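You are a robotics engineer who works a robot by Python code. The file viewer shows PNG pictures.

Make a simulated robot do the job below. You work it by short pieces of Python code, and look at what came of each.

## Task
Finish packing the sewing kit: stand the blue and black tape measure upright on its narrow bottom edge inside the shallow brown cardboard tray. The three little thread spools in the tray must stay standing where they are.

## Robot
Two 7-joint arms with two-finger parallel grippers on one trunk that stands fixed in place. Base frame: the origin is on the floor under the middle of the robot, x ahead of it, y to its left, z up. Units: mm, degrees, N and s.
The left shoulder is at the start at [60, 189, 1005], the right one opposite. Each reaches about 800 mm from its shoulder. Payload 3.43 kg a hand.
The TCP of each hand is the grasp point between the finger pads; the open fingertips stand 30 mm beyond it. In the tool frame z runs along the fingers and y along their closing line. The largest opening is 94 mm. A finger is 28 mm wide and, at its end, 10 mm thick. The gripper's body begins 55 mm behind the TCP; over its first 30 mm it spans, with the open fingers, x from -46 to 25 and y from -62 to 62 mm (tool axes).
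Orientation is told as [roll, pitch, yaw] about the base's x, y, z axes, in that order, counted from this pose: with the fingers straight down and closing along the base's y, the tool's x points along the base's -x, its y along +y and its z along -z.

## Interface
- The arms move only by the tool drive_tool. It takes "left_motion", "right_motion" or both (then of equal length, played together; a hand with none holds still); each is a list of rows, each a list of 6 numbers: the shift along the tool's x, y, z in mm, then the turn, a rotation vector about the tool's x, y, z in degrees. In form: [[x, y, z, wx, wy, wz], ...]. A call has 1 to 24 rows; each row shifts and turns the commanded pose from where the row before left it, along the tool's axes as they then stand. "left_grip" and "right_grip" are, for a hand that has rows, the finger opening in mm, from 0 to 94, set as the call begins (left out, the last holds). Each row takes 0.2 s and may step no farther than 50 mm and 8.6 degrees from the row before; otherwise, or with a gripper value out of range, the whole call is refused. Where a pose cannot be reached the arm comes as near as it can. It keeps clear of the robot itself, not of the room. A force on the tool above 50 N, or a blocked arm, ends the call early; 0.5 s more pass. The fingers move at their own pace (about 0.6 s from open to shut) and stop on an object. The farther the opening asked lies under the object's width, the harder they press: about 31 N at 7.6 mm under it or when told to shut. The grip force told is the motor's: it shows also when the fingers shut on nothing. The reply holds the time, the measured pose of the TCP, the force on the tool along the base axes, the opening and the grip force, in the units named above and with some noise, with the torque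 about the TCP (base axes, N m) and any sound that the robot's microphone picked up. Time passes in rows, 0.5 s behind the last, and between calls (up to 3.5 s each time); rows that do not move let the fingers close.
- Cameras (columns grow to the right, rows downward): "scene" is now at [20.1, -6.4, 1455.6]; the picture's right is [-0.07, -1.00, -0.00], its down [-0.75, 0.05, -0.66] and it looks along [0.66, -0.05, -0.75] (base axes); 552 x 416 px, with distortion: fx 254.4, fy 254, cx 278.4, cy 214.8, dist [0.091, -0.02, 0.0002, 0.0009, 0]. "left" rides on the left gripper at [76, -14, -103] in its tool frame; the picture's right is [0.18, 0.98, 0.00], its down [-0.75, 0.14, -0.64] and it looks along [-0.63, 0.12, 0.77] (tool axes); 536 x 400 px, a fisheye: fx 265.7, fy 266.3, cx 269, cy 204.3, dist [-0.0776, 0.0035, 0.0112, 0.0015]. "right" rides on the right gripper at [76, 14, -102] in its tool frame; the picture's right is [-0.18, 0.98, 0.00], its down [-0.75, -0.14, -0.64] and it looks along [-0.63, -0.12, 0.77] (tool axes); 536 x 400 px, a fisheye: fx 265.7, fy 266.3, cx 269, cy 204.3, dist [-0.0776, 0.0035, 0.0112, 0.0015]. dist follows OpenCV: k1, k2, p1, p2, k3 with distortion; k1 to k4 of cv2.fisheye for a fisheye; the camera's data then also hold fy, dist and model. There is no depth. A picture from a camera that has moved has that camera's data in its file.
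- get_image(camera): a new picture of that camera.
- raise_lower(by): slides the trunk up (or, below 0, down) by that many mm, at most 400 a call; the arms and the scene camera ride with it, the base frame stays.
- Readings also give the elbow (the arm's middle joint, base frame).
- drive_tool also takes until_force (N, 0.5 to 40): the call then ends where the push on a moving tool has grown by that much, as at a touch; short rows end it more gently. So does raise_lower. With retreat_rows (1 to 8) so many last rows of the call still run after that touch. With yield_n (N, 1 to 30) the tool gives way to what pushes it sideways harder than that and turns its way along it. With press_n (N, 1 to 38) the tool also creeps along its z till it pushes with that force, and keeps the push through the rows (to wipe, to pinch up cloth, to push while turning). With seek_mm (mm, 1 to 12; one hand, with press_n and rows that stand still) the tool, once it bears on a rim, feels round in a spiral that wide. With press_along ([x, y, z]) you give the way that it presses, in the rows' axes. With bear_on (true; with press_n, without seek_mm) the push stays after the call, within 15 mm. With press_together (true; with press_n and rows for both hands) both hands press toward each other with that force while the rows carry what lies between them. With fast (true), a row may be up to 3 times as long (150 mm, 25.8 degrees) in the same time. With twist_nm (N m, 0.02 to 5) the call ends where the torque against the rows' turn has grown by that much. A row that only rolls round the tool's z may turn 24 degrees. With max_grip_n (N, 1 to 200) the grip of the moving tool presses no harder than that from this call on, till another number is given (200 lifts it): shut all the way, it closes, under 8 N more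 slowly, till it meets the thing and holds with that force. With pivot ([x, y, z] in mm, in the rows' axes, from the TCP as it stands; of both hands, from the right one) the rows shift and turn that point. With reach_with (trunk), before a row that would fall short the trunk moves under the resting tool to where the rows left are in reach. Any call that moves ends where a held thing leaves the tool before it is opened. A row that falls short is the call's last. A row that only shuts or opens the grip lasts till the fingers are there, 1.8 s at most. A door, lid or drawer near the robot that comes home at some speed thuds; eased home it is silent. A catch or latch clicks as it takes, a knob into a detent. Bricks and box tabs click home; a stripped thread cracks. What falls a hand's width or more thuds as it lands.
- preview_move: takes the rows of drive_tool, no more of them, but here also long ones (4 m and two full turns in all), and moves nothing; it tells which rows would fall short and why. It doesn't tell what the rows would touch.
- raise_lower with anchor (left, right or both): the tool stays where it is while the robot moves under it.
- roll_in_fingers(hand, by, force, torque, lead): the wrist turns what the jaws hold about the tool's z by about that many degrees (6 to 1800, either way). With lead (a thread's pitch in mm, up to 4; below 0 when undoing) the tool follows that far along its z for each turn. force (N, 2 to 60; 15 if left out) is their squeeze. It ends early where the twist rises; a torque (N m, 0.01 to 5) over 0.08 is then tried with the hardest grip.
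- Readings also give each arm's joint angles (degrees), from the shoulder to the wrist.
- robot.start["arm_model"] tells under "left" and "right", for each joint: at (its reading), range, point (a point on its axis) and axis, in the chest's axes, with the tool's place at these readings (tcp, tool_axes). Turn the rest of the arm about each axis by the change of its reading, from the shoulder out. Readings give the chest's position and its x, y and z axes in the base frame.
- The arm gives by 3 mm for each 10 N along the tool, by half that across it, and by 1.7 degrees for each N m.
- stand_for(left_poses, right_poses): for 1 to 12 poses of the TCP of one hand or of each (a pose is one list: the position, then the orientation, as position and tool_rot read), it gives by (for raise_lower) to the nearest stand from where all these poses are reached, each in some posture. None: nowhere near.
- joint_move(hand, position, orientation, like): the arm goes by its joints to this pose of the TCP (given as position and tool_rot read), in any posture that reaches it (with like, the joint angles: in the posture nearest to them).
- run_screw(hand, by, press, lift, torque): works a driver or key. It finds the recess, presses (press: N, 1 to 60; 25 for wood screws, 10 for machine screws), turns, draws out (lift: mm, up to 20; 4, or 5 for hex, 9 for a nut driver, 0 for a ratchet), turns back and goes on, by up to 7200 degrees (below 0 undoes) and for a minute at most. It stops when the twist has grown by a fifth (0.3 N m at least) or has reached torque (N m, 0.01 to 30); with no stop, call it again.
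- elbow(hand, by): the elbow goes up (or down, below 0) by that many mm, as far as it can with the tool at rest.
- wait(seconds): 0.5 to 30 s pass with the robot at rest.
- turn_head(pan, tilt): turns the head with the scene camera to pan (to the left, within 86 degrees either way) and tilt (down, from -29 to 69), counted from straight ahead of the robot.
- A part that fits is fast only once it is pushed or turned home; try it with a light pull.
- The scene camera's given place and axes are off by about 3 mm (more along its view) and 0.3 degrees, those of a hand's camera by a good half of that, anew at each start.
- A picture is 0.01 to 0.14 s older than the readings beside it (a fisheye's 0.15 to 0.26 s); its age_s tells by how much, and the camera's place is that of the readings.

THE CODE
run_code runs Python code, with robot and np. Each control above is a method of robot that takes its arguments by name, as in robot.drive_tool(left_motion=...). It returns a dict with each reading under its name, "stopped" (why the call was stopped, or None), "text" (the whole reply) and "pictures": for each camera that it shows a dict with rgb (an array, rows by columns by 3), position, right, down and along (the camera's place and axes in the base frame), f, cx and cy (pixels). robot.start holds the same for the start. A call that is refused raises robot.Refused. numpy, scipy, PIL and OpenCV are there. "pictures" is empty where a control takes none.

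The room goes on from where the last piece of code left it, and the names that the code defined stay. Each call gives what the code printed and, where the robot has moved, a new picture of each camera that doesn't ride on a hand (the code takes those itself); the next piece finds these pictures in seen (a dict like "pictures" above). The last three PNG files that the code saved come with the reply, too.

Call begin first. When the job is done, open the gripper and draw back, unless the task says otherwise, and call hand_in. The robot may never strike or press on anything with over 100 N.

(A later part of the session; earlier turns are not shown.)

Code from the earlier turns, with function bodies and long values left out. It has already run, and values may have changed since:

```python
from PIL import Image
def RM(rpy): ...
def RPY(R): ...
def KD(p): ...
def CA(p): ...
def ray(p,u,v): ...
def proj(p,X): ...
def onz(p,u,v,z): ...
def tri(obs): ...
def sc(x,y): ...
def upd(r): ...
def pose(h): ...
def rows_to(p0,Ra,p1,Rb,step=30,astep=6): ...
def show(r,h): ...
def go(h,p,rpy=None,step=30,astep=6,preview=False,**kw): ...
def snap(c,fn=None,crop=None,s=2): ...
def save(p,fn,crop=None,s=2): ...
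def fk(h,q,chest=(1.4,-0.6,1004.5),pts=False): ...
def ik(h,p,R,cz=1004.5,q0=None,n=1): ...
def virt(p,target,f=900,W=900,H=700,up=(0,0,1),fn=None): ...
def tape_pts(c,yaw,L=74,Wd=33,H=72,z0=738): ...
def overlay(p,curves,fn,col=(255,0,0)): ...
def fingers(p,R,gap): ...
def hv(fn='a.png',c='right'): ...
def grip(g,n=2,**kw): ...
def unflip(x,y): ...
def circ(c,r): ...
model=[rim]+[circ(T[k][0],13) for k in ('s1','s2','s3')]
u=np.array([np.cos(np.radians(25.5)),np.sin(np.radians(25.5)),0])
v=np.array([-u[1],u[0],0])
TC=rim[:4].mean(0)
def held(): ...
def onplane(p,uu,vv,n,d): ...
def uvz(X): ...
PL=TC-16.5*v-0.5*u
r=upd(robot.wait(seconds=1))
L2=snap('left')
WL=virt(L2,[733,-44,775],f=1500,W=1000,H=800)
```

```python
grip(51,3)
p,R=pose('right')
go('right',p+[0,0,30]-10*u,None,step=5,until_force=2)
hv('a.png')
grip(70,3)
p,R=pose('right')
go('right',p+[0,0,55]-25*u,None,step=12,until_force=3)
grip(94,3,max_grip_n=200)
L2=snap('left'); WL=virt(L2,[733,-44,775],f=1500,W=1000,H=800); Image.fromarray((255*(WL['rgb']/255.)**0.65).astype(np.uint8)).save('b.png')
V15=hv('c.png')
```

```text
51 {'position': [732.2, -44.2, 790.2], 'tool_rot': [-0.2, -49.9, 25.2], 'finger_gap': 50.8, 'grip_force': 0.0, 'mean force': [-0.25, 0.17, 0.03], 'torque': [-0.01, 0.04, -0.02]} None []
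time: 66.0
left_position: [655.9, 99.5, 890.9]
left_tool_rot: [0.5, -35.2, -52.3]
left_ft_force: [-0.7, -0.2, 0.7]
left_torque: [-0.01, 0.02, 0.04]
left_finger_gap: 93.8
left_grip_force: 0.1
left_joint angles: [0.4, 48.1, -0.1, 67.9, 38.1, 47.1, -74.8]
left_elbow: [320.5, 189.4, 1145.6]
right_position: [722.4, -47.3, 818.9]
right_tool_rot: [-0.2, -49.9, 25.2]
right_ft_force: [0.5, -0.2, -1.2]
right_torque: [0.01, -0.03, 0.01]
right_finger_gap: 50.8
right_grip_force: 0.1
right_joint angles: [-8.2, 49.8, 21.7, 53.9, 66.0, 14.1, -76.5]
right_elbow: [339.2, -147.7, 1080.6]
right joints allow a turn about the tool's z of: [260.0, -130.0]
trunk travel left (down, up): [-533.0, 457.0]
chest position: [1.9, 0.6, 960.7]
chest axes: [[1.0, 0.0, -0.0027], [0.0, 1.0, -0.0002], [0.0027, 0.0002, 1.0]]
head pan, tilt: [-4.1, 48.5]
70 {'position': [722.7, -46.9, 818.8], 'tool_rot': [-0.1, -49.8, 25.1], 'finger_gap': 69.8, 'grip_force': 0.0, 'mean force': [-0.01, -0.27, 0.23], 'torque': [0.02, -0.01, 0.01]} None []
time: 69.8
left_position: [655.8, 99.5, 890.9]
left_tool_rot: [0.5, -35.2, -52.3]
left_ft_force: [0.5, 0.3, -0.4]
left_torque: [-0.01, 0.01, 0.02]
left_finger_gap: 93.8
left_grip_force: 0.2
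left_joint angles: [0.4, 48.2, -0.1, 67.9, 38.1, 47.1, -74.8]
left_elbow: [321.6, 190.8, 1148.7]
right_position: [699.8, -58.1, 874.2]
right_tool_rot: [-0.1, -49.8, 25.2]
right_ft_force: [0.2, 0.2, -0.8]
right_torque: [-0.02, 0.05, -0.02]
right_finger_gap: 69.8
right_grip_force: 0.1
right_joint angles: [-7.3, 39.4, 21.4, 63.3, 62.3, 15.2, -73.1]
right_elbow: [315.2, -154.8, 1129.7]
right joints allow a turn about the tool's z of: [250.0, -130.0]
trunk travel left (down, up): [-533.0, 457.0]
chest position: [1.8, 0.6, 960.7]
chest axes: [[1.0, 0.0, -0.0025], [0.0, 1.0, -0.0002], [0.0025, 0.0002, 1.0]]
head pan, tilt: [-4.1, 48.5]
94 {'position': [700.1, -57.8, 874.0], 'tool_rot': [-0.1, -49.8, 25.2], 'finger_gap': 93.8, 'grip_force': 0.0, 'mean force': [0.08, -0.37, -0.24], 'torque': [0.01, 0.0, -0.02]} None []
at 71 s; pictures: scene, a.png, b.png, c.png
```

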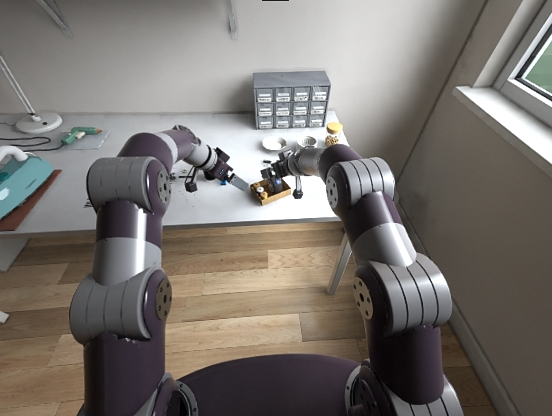

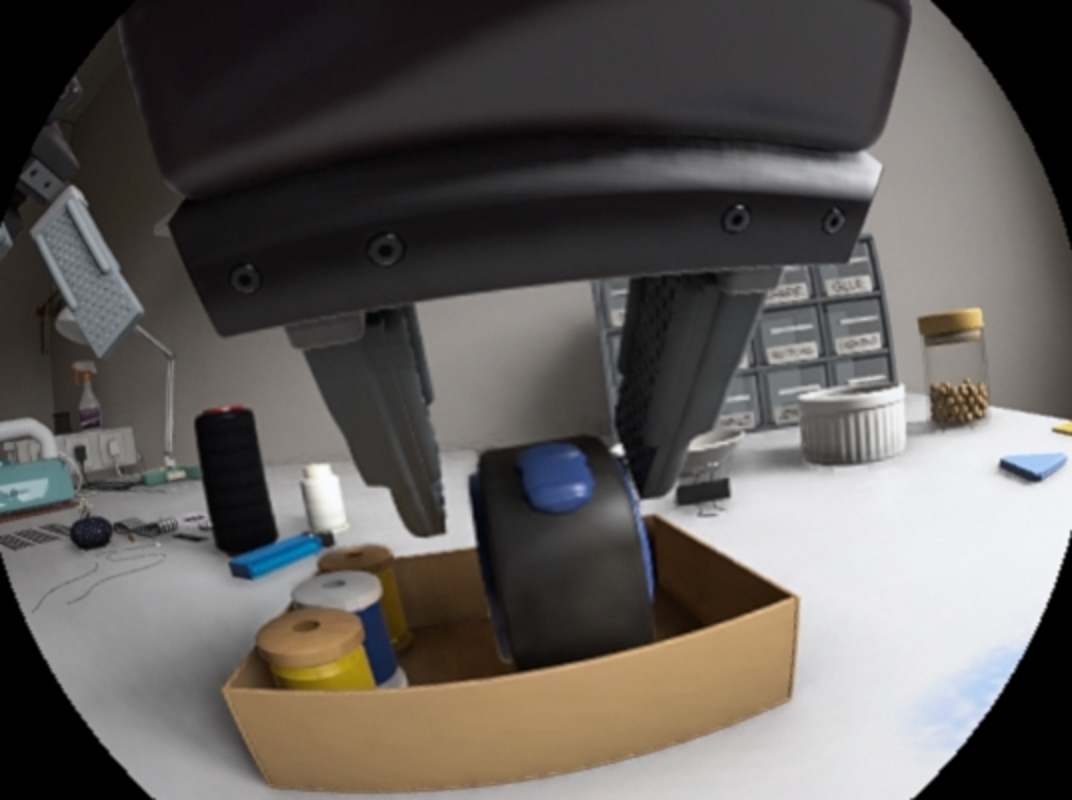

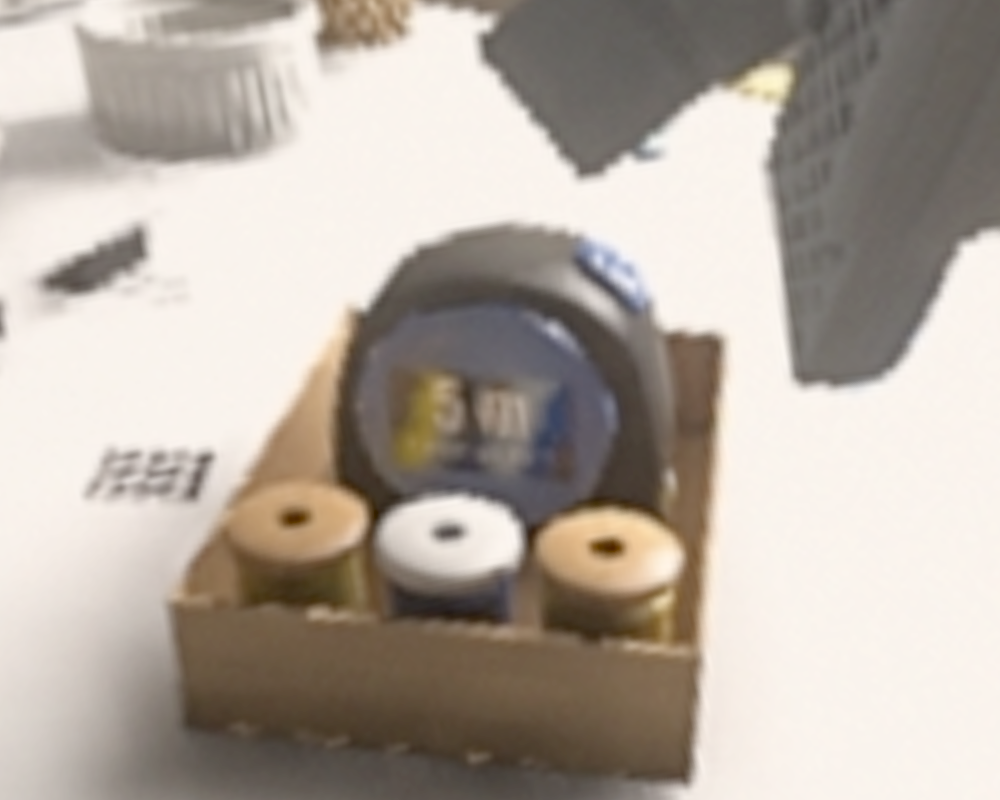

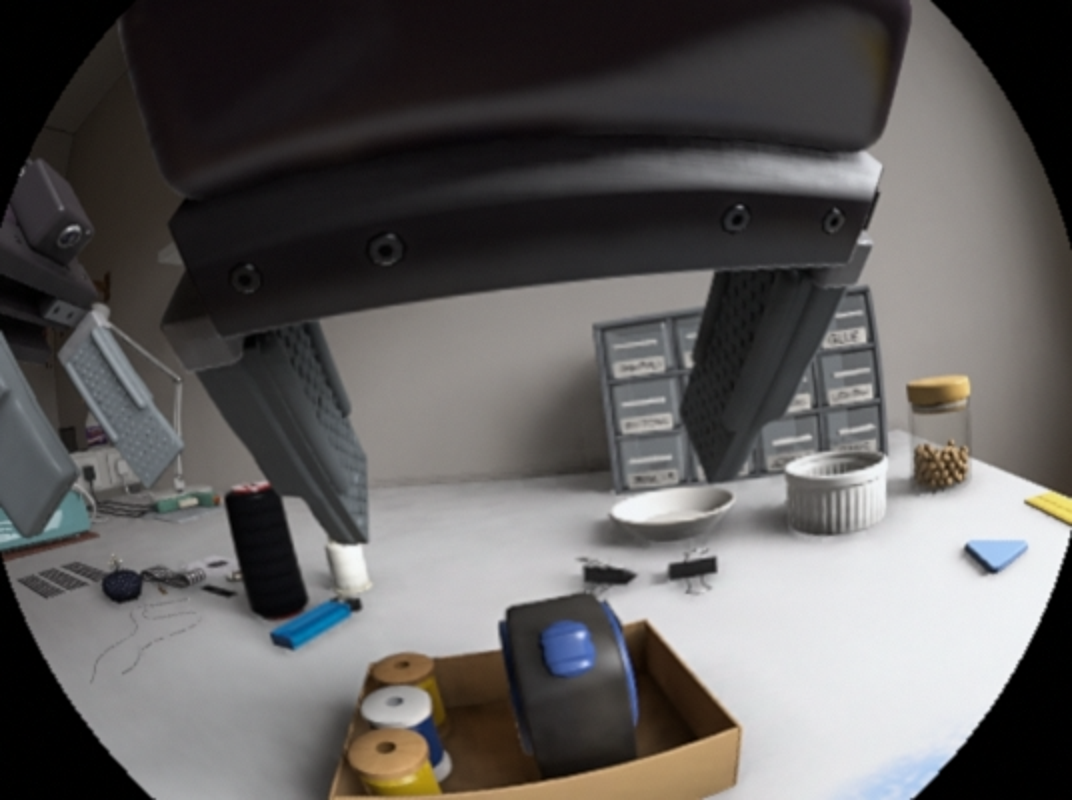

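```python
r=go('left',[540,190,960],[0,-25,-25],step=25)
r=go('right',[660,-130,900],[0,-30,0],step=20); upd(robot.wait(seconds=1))
V16=snap('right'); W16=virt(V16,[715,-85,750],f=950,W=1100); overlay(W16,model,'a.png')
r=go('right',[540,-240,950],[0,-25,0],step=25); upd(robot.wait(seconds=4))
Sx=snap('scene','b.png',(220,110,380,230),7)
V17=snap('right'); virt(V17,[730,-40,760],f=1500,W=900,H=700,fn='c.png');
```

```text
time: 73.1
left_position: [538.0, 191.0, 962.2]
left_tool_rot: [-0.2, -24.8, -24.9]
left_ft_force: [-0.4, 0.1, 0.5]
left_torque: [0.0, -0.02, -0.03]
left_finger_gap: 93.8
left_grip_force: 0.0
left_joint angles: [5.6, 19.7, 2.1, 96.2, 19.2, 41.9, -42.7]
left_elbow: [203.2, 203.5, 1244.9]
right_position: [699.9, -57.6, 874.0]
right_tool_rot: [-0.1, -49.8, 25.2]
right_ft_force: [0.0, 0.3, -0.1]
right_torque: [0.01, -0.01, -0.02]
right_finger_gap: 93.8
right_grip_force: 0.0
right_joint angles: [-7.4, 39.8, 20.9, 63.4, 61.8, 15.3, -72.6]
right_elbow: [317.1, -155.0, 1131.4]
left joints allow a turn about the tool's z of: [130.0, -210.0]
trunk travel left (down, up): [-533.0, 457.0]
chest position: [2.2, 0.9, 962.1]
chest axes: [[1.0, 0.0, -0.0021], [0.0, 1.0, -0.0003], [0.0021, 0.0003, 1.0]]
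head pan, tilt: [-4.1, 48.5]
time: 75.4
left_position: [537.4, 191.0, 962.3]
left_tool_rot: [-0.3, -25.0, -25.0]
left_ft_force: [-0.8, -0.8, 1.1]
left_torque: [0.02, 0.0, -0.01]
left_finger_gap: 93.8
left_grip_force: 0.0
left_joint angles: [5.7, 19.5, 2.1, 96.4, 19.2, 41.8, -42.8]
left_elbow: [205.9, 202.2, 1245.1]
right_position: [658.6, -129.9, 900.4]
right_tool_rot: [0.1, -29.9, 0.0]
right_ft_force: [-0.5, 0.1, 0.3]
right_torque: [-0.01, 0.03, -0.04]
right_finger_gap: 93.8
right_grip_force: 0.0
right_joint angles: [-6.7, 44.2, -3.3, 76.1, -5.9, 33.1, 10.7]
right_elbow: [299.1, -157.8, 1170.6]
right joints allow a turn about the tool's z of: [160.0, -180.0]
trunk travel left (down, up): [-533.0, 457.0]
chest position: [2.3, 0.9, 962.1]
chest axes: [[1.0, 0.0, -0.0022], [0.0, 1.0, -0.0003], [0.0022, 0.0003, 1.0]]
head pan, tilt: [-4.1, 48.5]
time: 78.3
left_position: [538.6, 190.4, 962.7]
left_tool_rot: [-0.3, -25.0, -25.0]
left_ft_force: [0.3, 0.3, 0.1]
left_torque: [0.02, -0.01, 0.05]
left_finger_gap: 93.8
left_grip_force: 0.0
left_joint angles: [5.6, 19.7, 2.1, 96.1, 19.1, 42.0, -42.6]
left_elbow: [205.1, 201.0, 1244.7]
right_position: [540.1, -240.9, 947.7]
right_tool_rot: [-0.2, -25.4, 0.3]
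right_ft_force: [0.3, 0.4, -0.4]
right_torque: [0.02, 0.01, -0.01]
right_finger_gap: 93.8
right_grip_force: 0.1
right_joint angles: [7.5, 20.6, 0.3, 100.5, 5.7, 33.4, -11.8]
right_elbow: [205.0, -209.4, 1247.9]
right joints allow a turn about the tool's z of: [180.0, -160.0]
trunk travel left (down, up): [-533.0, 457.0]
chest position: [1.7, 0.5, 962.1]
chest axes: [[1.0, 0.0001, -0.0016], [-0.0001, 1.0, 0.0001], [0.0016, -0.0001, 1.0]]
head pan, tilt: [-4.1, 48.5]
at 82 s; pictures: scene, a.png, b.png, c.png
```

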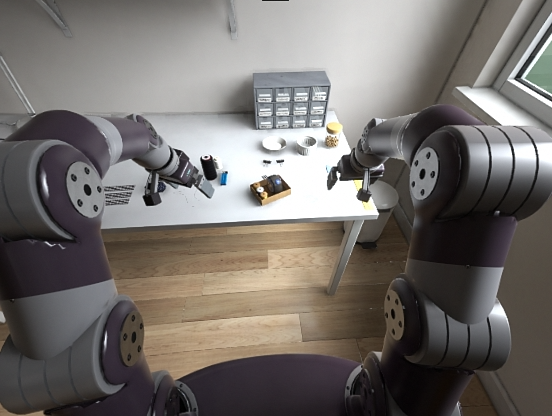

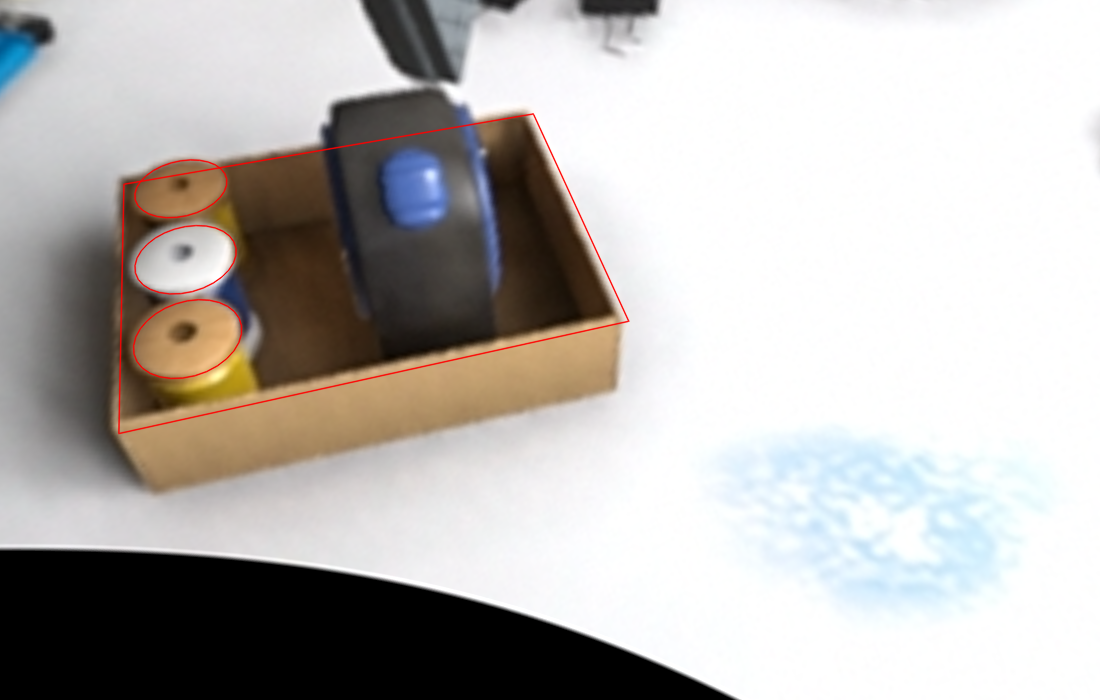

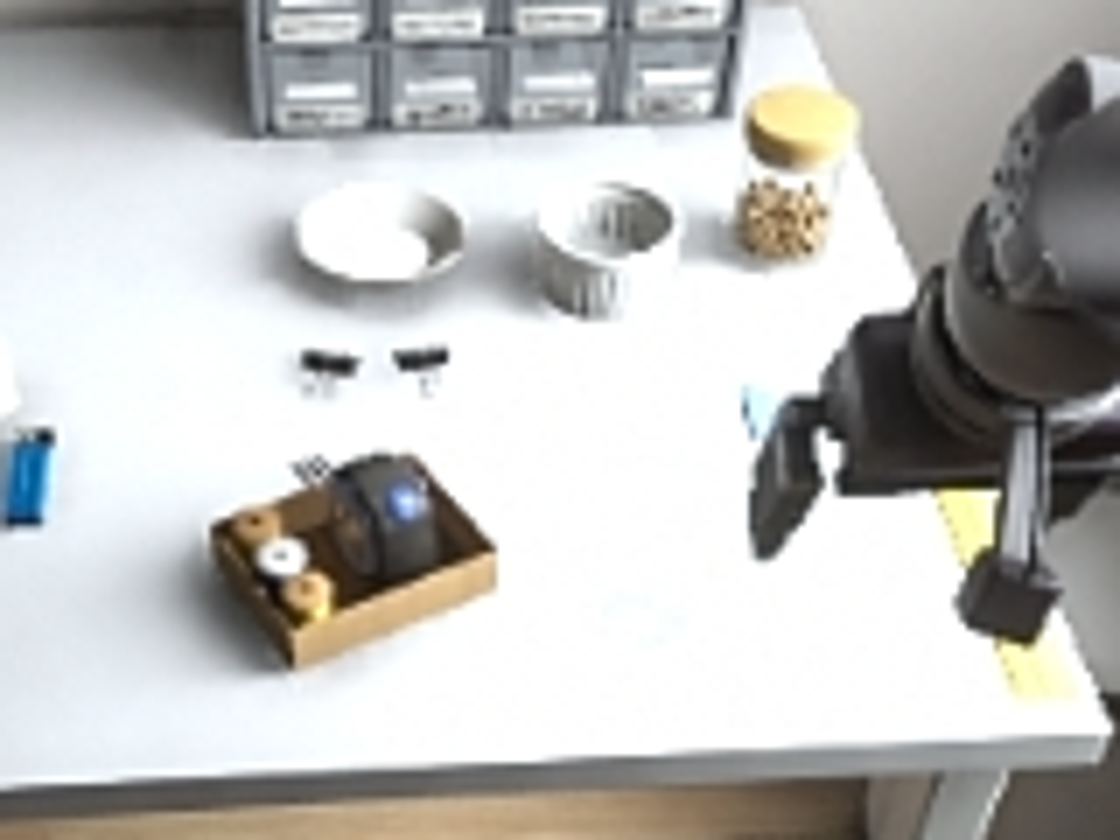

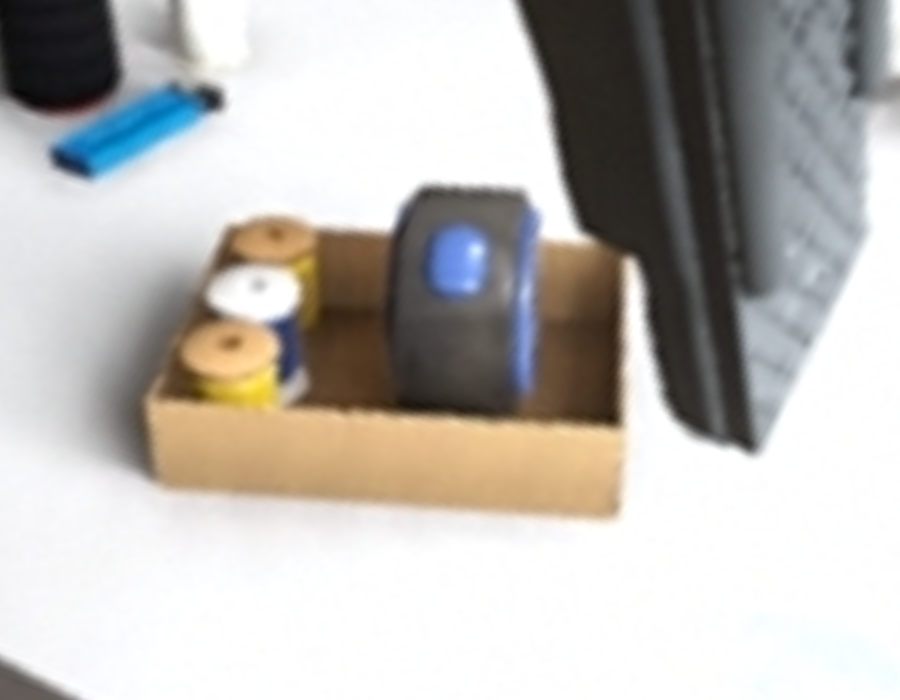

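Request:
hand_in()

```text
Handed in.
```

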